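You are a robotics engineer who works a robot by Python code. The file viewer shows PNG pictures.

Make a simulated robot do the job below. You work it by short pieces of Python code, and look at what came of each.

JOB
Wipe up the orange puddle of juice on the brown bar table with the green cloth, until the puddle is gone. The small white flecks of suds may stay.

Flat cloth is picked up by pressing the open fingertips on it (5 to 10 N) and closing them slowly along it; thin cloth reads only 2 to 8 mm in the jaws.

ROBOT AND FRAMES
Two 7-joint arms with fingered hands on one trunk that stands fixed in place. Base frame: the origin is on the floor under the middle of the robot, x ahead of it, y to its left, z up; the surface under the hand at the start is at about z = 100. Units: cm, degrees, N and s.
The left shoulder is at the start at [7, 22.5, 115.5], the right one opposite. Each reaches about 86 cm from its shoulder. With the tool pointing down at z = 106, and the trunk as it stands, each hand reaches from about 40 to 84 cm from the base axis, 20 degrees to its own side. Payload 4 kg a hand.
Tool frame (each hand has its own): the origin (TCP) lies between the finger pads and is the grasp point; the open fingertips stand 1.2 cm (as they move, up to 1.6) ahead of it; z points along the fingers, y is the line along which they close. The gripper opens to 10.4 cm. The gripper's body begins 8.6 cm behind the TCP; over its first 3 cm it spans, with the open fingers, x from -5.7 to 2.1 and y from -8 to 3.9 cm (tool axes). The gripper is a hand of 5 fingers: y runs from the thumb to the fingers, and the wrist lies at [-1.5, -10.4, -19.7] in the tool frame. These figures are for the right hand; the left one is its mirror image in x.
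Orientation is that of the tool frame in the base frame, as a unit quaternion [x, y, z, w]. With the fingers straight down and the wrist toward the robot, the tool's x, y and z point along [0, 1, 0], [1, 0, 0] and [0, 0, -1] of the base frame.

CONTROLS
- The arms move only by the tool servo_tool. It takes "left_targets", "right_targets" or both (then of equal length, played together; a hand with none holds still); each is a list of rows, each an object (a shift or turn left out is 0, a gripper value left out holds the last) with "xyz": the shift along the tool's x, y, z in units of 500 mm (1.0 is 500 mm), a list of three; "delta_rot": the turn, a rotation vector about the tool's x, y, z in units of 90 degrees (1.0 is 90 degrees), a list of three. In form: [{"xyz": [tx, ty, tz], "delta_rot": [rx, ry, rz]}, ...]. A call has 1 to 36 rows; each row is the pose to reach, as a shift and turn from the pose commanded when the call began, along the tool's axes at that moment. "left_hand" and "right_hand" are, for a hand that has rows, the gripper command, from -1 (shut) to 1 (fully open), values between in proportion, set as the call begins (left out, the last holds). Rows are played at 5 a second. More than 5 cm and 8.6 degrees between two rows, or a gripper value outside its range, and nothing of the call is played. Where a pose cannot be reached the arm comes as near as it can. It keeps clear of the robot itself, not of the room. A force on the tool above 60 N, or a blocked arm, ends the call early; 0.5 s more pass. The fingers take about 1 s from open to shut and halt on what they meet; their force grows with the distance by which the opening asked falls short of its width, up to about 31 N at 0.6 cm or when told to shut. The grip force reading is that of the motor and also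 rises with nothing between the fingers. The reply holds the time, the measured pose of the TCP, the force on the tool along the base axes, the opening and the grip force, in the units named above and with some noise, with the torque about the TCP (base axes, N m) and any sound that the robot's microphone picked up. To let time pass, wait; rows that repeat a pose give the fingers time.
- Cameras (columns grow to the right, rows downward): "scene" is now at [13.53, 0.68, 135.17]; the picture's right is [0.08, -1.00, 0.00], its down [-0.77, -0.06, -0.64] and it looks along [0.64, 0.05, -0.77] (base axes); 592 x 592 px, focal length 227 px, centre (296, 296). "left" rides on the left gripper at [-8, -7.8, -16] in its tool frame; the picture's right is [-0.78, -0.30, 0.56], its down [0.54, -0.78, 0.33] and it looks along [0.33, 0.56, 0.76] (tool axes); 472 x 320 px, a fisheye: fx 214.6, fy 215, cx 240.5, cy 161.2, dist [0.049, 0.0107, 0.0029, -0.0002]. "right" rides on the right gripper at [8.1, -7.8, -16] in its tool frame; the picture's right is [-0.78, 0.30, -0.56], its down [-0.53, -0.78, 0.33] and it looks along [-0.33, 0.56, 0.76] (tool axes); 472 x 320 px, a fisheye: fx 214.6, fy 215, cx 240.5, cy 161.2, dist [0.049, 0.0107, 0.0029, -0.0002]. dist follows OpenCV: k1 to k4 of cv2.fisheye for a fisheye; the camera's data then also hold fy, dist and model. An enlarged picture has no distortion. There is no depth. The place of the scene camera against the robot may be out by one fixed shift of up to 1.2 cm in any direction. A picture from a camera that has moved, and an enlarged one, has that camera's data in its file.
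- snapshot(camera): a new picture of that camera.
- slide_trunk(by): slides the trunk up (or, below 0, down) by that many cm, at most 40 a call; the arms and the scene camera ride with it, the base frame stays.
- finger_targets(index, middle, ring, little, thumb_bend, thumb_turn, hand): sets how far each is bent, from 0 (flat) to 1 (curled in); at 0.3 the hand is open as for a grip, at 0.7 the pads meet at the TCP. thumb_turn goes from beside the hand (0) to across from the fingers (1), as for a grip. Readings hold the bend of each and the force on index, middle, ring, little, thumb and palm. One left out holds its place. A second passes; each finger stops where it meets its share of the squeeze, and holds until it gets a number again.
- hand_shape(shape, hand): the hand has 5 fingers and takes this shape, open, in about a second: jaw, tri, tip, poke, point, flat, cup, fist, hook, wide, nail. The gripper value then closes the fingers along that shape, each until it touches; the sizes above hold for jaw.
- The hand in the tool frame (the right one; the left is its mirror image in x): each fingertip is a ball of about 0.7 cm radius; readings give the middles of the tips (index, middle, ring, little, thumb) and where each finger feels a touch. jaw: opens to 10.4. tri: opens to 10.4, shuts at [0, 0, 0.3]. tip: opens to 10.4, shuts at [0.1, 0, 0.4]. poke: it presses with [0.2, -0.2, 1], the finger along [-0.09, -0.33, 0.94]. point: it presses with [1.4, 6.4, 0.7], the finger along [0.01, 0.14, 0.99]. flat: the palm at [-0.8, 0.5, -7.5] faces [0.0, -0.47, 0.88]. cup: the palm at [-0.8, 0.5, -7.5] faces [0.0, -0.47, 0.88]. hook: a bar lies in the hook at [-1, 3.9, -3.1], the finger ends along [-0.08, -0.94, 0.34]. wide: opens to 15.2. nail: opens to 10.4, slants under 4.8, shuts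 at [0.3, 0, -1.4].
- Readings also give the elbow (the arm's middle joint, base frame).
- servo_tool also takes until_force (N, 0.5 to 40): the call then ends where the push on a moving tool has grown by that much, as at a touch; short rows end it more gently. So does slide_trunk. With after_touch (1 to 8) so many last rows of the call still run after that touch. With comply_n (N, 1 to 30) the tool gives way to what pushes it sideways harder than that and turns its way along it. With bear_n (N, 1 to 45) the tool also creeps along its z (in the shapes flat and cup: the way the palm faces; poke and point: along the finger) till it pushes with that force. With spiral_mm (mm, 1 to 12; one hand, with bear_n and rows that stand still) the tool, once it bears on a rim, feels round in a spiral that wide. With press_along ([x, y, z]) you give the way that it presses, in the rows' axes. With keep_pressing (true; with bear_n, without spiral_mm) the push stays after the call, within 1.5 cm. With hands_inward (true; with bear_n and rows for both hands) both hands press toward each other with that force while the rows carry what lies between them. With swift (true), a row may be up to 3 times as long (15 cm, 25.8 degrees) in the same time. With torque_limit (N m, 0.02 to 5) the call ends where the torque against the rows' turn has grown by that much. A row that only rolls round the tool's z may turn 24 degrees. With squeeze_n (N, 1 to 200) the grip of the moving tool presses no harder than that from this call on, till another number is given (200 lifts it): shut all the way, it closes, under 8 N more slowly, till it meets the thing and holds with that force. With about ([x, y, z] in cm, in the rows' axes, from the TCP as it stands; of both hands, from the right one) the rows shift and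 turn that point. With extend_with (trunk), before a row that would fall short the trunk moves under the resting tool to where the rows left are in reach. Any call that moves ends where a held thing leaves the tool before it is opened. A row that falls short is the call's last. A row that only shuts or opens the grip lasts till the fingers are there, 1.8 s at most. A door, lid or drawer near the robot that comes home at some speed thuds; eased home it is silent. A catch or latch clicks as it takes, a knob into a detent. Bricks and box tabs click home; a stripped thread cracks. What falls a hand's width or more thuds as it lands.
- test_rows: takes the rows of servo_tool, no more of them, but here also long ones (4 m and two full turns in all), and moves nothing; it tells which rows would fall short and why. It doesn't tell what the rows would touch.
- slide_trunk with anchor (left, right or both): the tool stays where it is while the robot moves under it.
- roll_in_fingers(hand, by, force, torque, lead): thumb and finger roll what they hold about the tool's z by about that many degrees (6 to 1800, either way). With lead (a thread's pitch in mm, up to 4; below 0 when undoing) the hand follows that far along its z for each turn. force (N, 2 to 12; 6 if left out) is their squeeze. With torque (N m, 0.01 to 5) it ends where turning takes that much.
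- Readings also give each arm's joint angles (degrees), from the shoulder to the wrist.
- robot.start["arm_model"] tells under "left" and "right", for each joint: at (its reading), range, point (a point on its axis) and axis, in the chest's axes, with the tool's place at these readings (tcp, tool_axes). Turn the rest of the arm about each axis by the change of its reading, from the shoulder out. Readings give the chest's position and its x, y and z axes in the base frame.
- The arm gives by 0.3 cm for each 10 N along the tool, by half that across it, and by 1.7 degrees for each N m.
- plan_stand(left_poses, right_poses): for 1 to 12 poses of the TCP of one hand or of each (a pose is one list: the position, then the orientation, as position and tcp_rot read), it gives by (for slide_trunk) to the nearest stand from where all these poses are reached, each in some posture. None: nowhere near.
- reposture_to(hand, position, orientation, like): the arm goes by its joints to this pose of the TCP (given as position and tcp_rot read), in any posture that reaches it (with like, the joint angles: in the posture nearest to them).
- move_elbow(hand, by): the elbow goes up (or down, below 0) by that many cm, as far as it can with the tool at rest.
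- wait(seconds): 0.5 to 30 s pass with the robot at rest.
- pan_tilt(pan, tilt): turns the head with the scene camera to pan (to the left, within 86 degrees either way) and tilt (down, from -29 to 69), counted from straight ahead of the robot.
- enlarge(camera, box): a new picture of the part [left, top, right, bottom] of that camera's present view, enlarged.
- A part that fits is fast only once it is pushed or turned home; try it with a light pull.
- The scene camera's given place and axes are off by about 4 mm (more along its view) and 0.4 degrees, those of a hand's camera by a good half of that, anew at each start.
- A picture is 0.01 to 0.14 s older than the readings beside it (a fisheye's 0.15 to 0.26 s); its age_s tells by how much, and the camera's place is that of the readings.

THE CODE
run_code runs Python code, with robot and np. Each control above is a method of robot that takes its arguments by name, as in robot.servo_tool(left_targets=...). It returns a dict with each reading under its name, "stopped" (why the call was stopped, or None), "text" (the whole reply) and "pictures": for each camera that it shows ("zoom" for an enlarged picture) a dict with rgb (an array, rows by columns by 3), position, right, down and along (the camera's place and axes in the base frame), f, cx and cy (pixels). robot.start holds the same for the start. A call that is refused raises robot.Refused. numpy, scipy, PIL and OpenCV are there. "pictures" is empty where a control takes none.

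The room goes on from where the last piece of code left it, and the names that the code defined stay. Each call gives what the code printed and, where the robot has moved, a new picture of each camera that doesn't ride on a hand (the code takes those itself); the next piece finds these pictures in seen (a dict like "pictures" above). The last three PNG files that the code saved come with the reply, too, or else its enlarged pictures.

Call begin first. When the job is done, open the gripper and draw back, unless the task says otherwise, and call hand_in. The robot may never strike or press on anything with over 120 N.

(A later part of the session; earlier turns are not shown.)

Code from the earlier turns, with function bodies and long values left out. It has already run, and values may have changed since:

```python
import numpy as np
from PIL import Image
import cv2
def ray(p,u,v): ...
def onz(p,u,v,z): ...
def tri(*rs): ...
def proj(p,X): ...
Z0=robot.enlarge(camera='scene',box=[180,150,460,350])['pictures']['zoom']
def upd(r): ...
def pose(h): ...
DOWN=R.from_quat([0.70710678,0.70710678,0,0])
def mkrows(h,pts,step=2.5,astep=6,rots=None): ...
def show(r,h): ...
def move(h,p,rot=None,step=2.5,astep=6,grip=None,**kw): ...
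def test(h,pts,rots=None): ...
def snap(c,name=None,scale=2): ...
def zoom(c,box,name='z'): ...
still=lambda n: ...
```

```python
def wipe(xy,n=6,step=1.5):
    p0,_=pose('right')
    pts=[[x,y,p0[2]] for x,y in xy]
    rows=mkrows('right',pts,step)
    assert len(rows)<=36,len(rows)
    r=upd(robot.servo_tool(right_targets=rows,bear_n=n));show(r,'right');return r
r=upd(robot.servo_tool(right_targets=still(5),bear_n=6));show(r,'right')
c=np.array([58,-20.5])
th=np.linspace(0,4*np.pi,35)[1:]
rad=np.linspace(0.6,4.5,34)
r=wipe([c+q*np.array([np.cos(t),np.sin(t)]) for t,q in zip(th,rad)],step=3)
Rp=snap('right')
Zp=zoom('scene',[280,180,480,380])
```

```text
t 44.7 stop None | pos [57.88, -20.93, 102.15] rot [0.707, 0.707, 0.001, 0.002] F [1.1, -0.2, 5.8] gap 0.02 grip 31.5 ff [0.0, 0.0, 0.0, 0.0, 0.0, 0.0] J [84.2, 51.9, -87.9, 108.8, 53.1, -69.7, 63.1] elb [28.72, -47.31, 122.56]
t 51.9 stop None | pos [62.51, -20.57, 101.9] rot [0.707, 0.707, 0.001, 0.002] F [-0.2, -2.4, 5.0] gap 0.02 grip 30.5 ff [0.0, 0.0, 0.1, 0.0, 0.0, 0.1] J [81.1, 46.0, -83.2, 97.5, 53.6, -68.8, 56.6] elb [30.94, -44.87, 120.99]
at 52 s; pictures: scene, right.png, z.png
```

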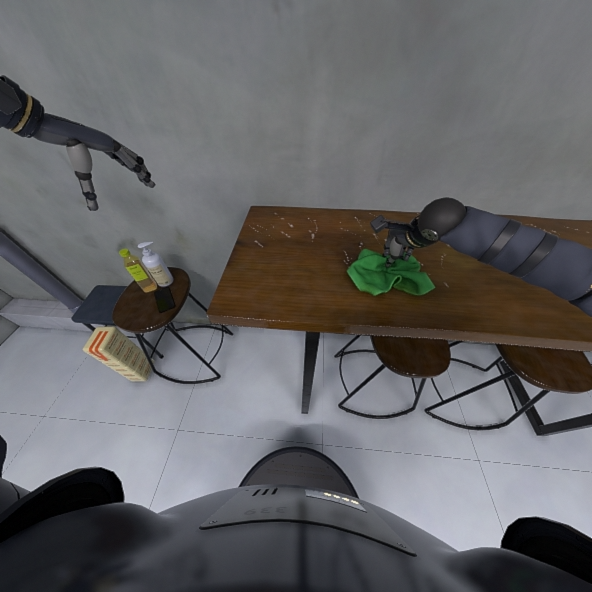

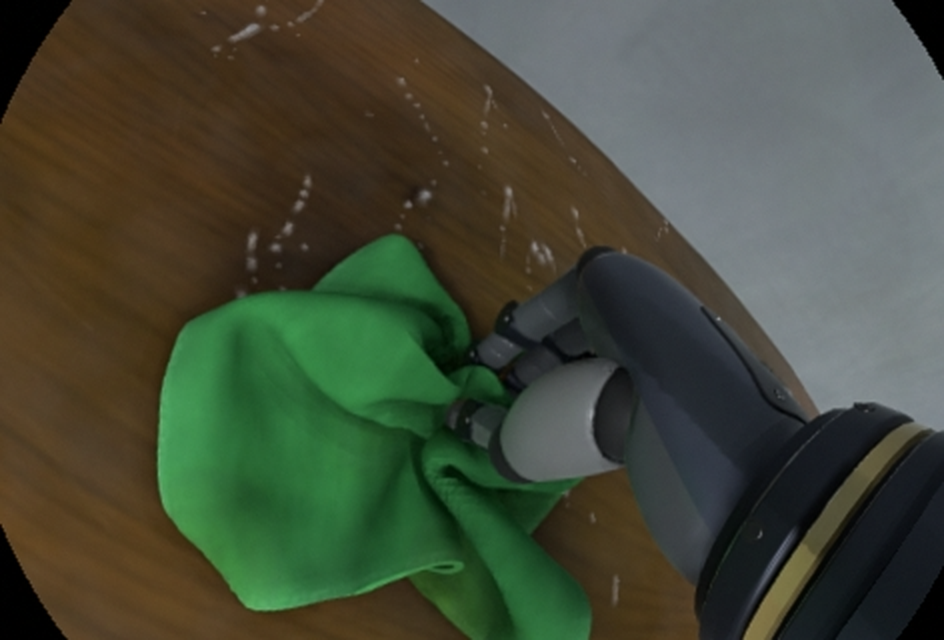

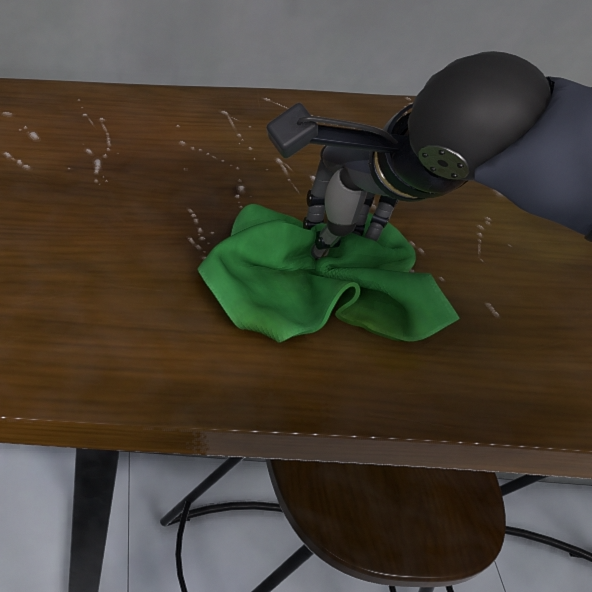

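```python
r=wipe([[62.5,-26],[60.5,-26],[60.5,-15],[58.5,-15],[58.5,-26]],step=1.3)
r=wipe([[56.5,-26],[56.5,-15],[54.5,-15],[54.5,-26],[53,-26],[53,-15]],step=1.3)
r=wipe([[58,-20.5]],step=1.3)
r=move('right',[58,-20.5,119],DOWN,step=1.2)
r=move('right',[58,0,119],DOWN,step=1.5)
Rp=snap('right')
Zp=zoom('scene',[330,220,460,350])
```

```text
t 58.2 stop None | pos [58.53, -25.74, 101.85] rot [0.706, 0.708, 0.003, 0.001] F [-0.6, 2.7, 5.5] gap 0.02 grip 31.0 ff [0.0, 0.1, 0.0, 0.1, 0.0, 0.1] J [75.9, 57.2, -77.7, 106.6, 53.8, -68.3, 53.4] elb [26.01, -49.2, 120.41]
t 65.3 stop None | pos [53.02, -15.25, 101.85] rot [0.708, 0.707, 0.0, 0.002] F [0.1, -2.5, 6.2] gap 0.02 grip 31.1 ff [0.1, 0.0, 0.0, 0.0, 0.0, 0.1] J [71.8, 46.0, -74.5, 118.6, 44.9, -84.7, 69.4] elb [30.2, -44.77, 117.59]
t 67.0 stop None | pos [57.91, -20.24, 101.85] rot [0.706, 0.708, 0.002, 0.001] F [-2.2, 2.0, 6.2] gap 0.02 grip 30.5 ff [0.1, 0.1, 0.0, 0.1, 0.0, 0.0] J [71.7, 49.7, -72.4, 108.7, 48.8, -76.3, 58.4] elb [28.89, -46.2, 117.9]
t 70.5 stop None | pos [58.09, -20.39, 118.78] rot [0.707, 0.707, -0.003, -0.003] F [-1.0, 0.1, 0.2] gap 0.02 grip 30.7 ff [0.0, 0.0, 0.0, 0.0, 0.1, 0.0] J [88.2, 45.4, -63.1, 103.2, 64.2, -93.5, 50.7] elb [31.13, -44.91, 125.38]
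t 73.9 stop None | pos [58.3, -0.22, 118.91] rot [0.707, 0.707, 0.0, 0.001] F [-0.4, -0.7, -1.2] gap 0.02 grip 30.9 ff [0.0, 0.0, 0.0, 0.1, 0.0, 0.1] J [93.6, 15.4, -70.3, 90.9, 57.5, -98.8, 67.2] elb [39.35, -29.1, 127.76]
at 74 s; pictures: scene, right.png, z.png
```

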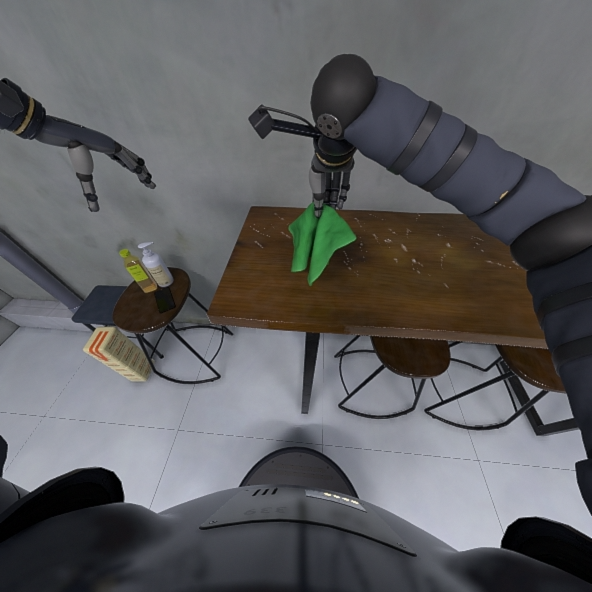

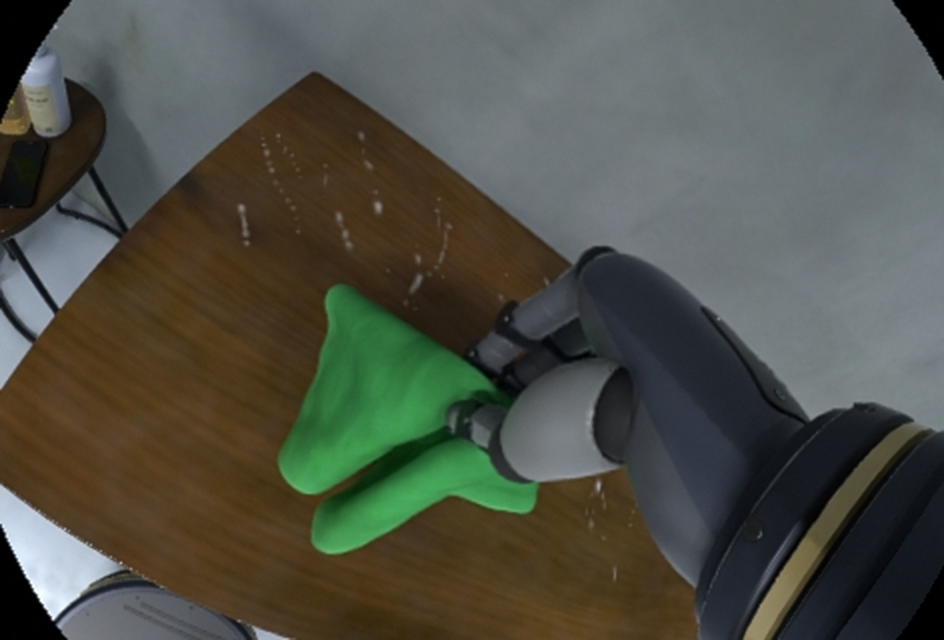

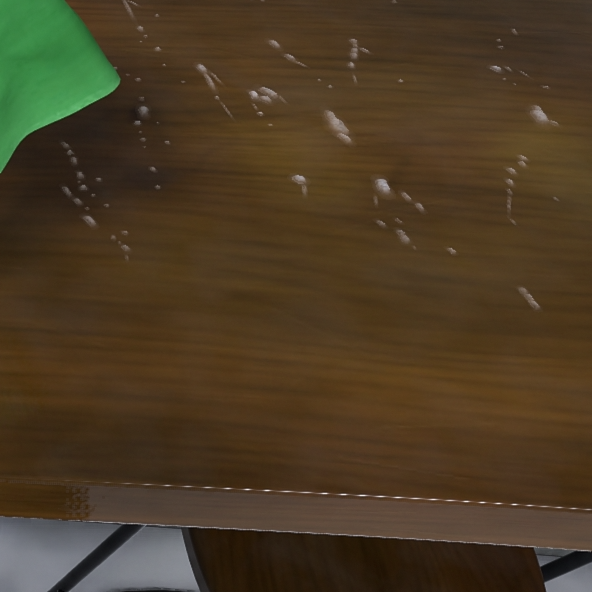

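```python
def top(p,x0=42,x1=76,y0=-42,y1=-4,res=0.06,z=100):
    xs=np.arange(x1,x0,-res);ys=np.arange(y1,y0,-res)
    X,Y=np.meshgrid(xs,ys,indexing='ij')
    P=np.stack([X,Y,np.full_like(X,z)],-1)-p['position']
    a,b,c=P@p['right'],P@p['down'],P@p['along']
    u=p['cx']+p['f']*a/c;v=p['cy']+p['f']*b/c
    return cv2.remap(p['rgb'],u.astype('f4'),v.astype('f4'),cv2.INTER_CUBIC)
A=top(Z0);B=top(Zp)
im=np.hstack([A,B]).astype(float)
Image.fromarray(np.clip((im-10)*2.2,0,255).astype('u1')).save('cmp.png')
Z2=zoom('scene',[345,240,445,330],'z2')
Image.fromarray(np.clip((Z2['rgb'].astype(float)-15)*2.6,0,255).astype('u1')).save('z2.png')
```

```text
at 77 s; pictures: cmp.png, z2.png
```

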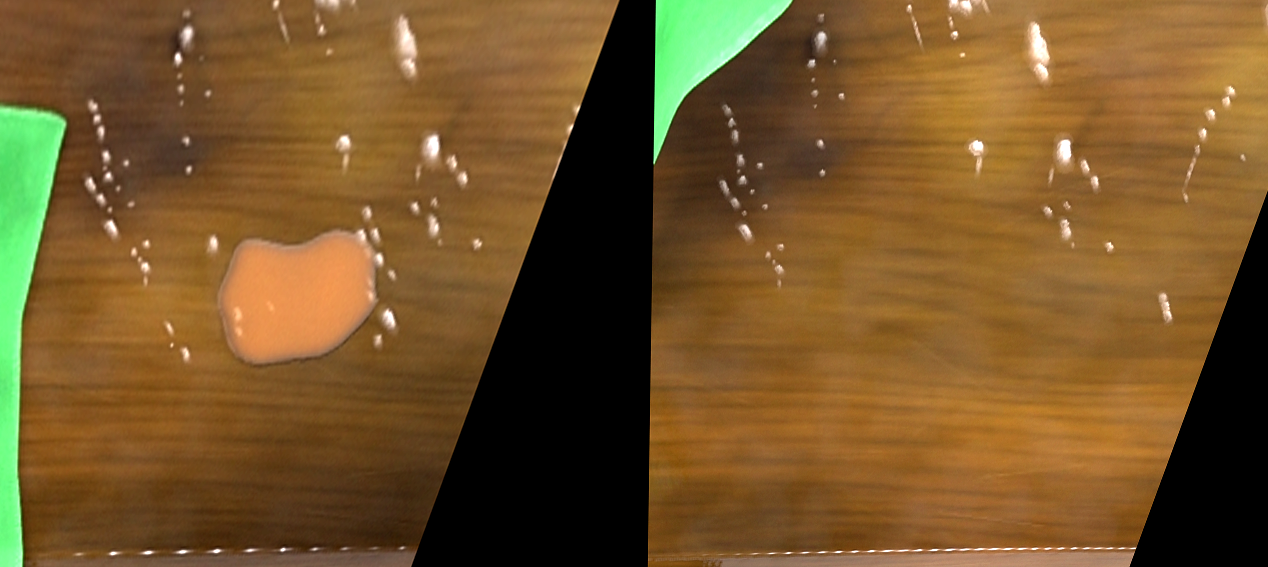

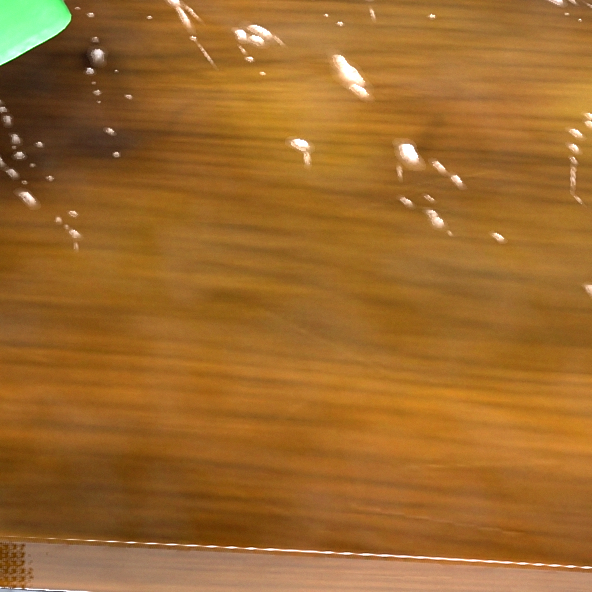

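```python
r=move('right',[54,8,119],DOWN,step=1.5)
r=move('right',[55.5,8,105],DOWN,step=0.8)
r=move('right',[55.5,8,102.5],DOWN,step=0.3,until_force=2.5)
Lp=snap('left')
for g in [-0.6,-0.2,0.3,1]:
    r=upd(robot.servo_tool(right_targets=still(3),right_hand=g));show(r,'right')
r=move('right',[55.5,8,113],DOWN,step=1)
Lp=snap('left');Rp=snap('right')
```

```text
t 79.1 stop None | pos [53.86, 8.11, 118.89] rot [0.707, 0.707, 0.0, 0.001] F [0.1, -0.2, 0.3] gap 0.02 grip 30.6 ff [0.0, 0.1, 0.1, 0.0, 0.0, 0.0] J [101.0, 4.7, -77.8, 88.4, 63.4, -98.2, 78.9] elb [39.01, -23.57, 131.14]
t 83.0 stop None | pos [55.46, 8.11, 104.98] rot [0.707, 0.707, 0.001, 0.001] F [0.3, -0.5, 1.1] gap 0.02 grip 31.0 ff [0.0, 0.0, 0.1, 0.0, 0.0, 0.0] J [88.7, 6.2, -88.4, 90.7, 51.8, -87.9, 84.7] elb [39.8, -24.2, 123.94]
t 85.6 stop stopped in row 9 (right hand): the force on the tool changed by as much as was asked; the commanded pose now lies on the row's line, as far along as the tool got | pos [55.53, 7.73, 102.96] rot [0.707, 0.707, 0.001, 0.001] F [0.6, -0.1, 1.9] gap 0.02 grip 30.9 ff [0.0, 0.0, 0.0, 0.1, 0.1, 0.0] J [86.6, 6.7, -89.6, 90.9, 49.6, -86.6, 85.3] elb [39.94, -24.34, 122.72]
t 87.3 stop None | pos [55.64, 7.81, 102.8] rot [0.707, 0.707, 0.0, 0.001] F [-0.4, 0.8, 0.1] gap 1.59 grip 6.5 ff [0.0, 0.0, 0.0, 0.0, 0.0, 0.0] J [86.5, 6.6, -89.6, 90.9, 49.6, -86.6, 85.3] elb [39.72, -24.21, 122.62]
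t 89.0 stop None | pos [55.64, 7.82, 102.81] rot [0.707, 0.707, 0.0, 0.001] F [-0.1, -0.2, 0.4] gap 2.91 grip 4.9 ff [0.0, 0.0, 0.1, 0.0, 0.0, 0.0] J [86.5, 6.6, -89.6, 90.8, 49.6, -86.6, 85.3] elb [39.73, -24.43, 122.44]
t 90.7 stop None | pos [55.64, 7.82, 102.82] rot [0.707, 0.707, 0.0, 0.001] F [-0.8, 0.9, -0.2] gap 4.43 grip 2.9 ff [0.0, 0.1, 0.0, 0.0, 0.0, 0.0] J [86.5, 6.6, -89.6, 90.8, 49.6, -86.6, 85.3] elb [39.73, -24.43, 122.44]
t 96.3 stop None | pos [55.66, 7.82, 102.81] rot [0.707, 0.707, 0.0, 0.001] F [-0.3, -0.1, 0.3] gap 9.55 grip 0.1 ff [0.0, 0.0, 0.0, 0.0, 0.1, 0.0] J [86.5, 6.6, -89.6, 90.8, 49.6, -86.6, 85.3] elb [39.73, -24.43, 122.44]
t 99.0 stop None | pos [55.25, 7.99, 113.06] rot [0.707, 0.707, 0.0, 0.001] F [0.0, 0.4, 0.3] gap 9.52 grip 0.0 ff [0.0, 0.0, 0.0, 0.1, 0.0, 0.0] J [94.3, 5.8, -81.4, 89.6, 57.3, -93.9, 80.1] elb [39.8, -23.57, 128.07]
at 99 s; pictures: scene, left.png, right.png
```

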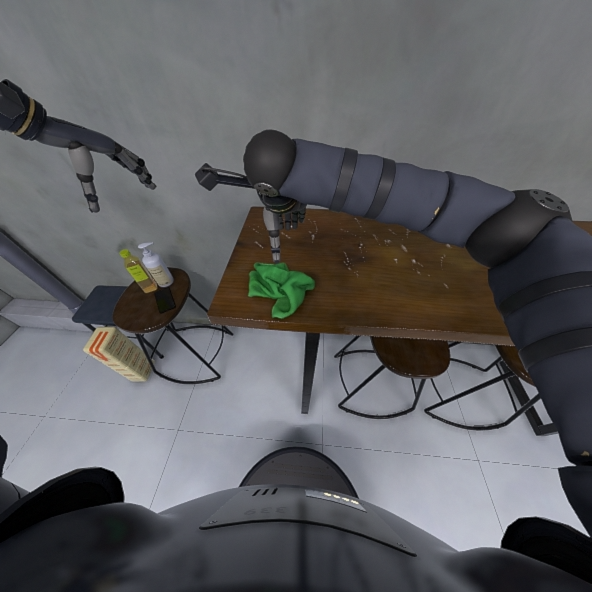

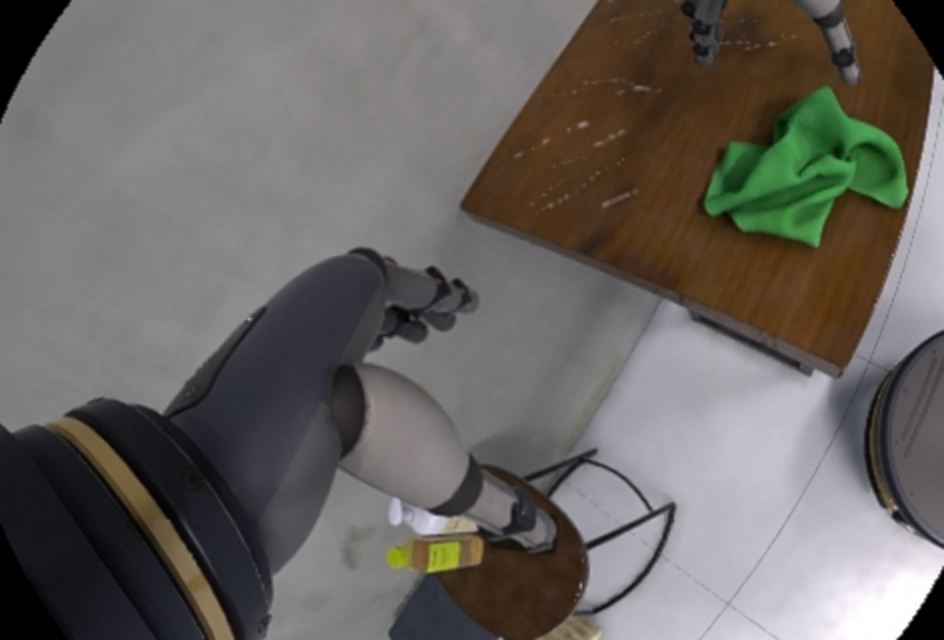

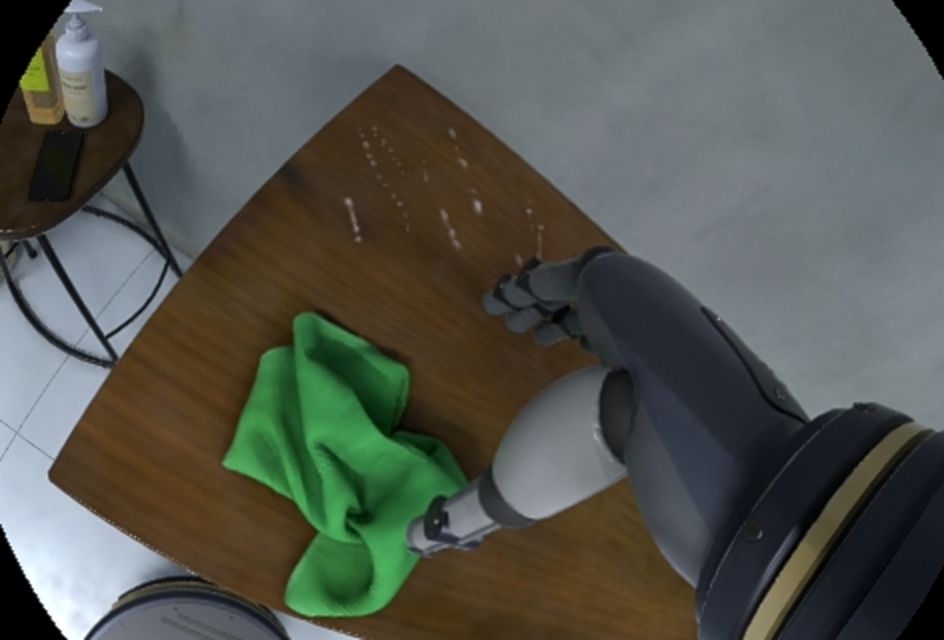

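```python
r=move('right',[55,-29,112],DOWN,step=2.5)
Rp=snap('right')
print(proj(Rp,[58,-21.5,100]))
u,v=proj(Rp,[58,-21.5,100])
Zr=zoom('right',[int(u-80),int(v-80),int(u+80),int(v+80)],'zr')
r=move('right',[48,-25,126],DOWN,step=2.5)
r=upd(robot.wait(seconds=2))
Zf=zoom('scene',[200,170,480,370],'zf')
```

```text
t 104.8 stop None | pos [54.99, -28.93, 111.74] rot [0.709, 0.706, 0.0, -0.002] F [0.0, 0.3, -0.2] gap 9.52 grip 0.0 ff [0.0, 0.1, 0.1, 0.0, 0.0, 0.1] J [85.4, 64.8, -73.4, 112.6, 66.0, -77.1, 48.1] elb [22.75, -51.53, 125.0]
[152.50803572 170.4432251 ]
t 107.1 stop None | pos [48.2, -25.18, 126.11] rot [0.709, 0.706, 0.0, -0.002] F [-0.1, -0.2, -0.2] gap 9.52 grip 0.0 ff [0.1, 0.0, 0.0, 0.0, 0.0, 0.0] J [103.7, 59.6, -65.4, 116.0, 81.5, -98.9, 53.3] elb [24.62, -50.46, 130.27]
at 109 s; pictures: scene, right.png, zr.png, zf.png
```

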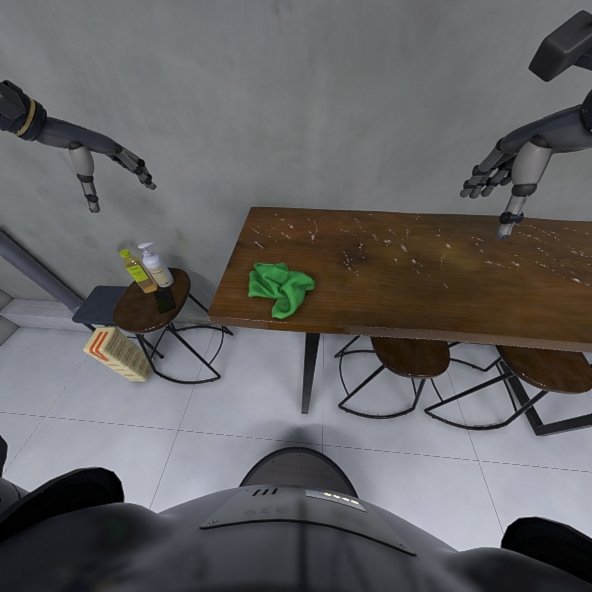

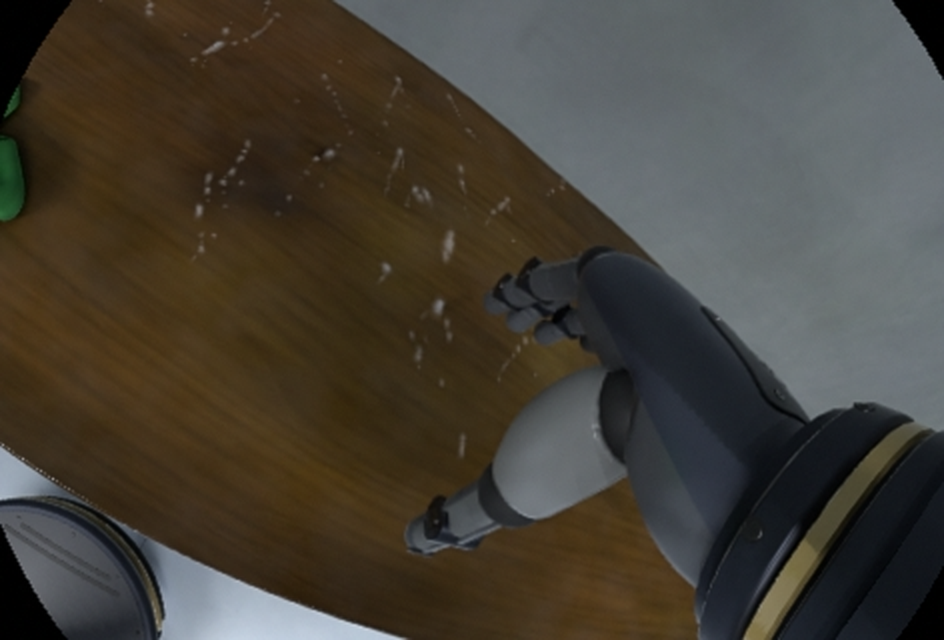

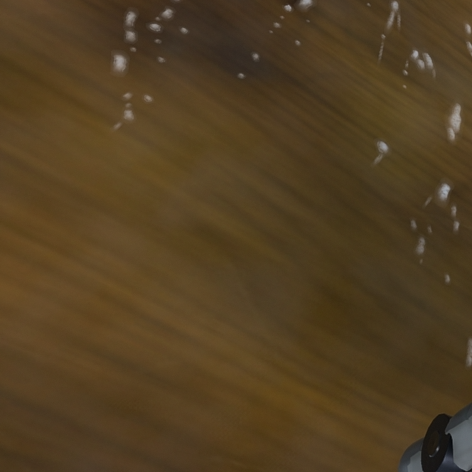

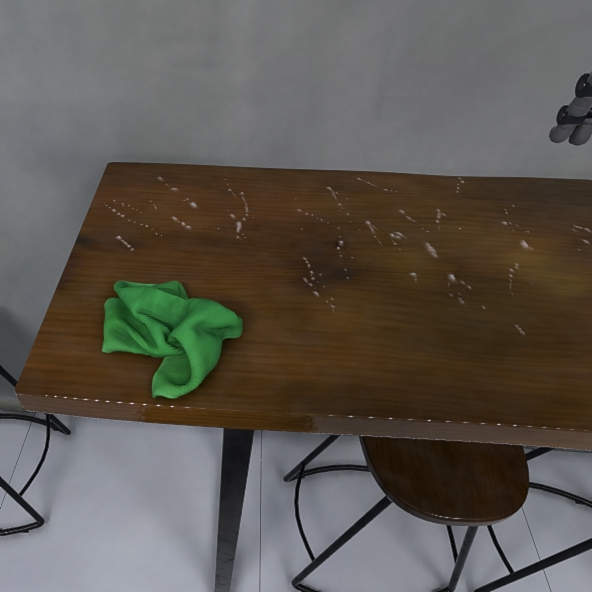

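Request:
hand_in()

```text
Handed in.
```

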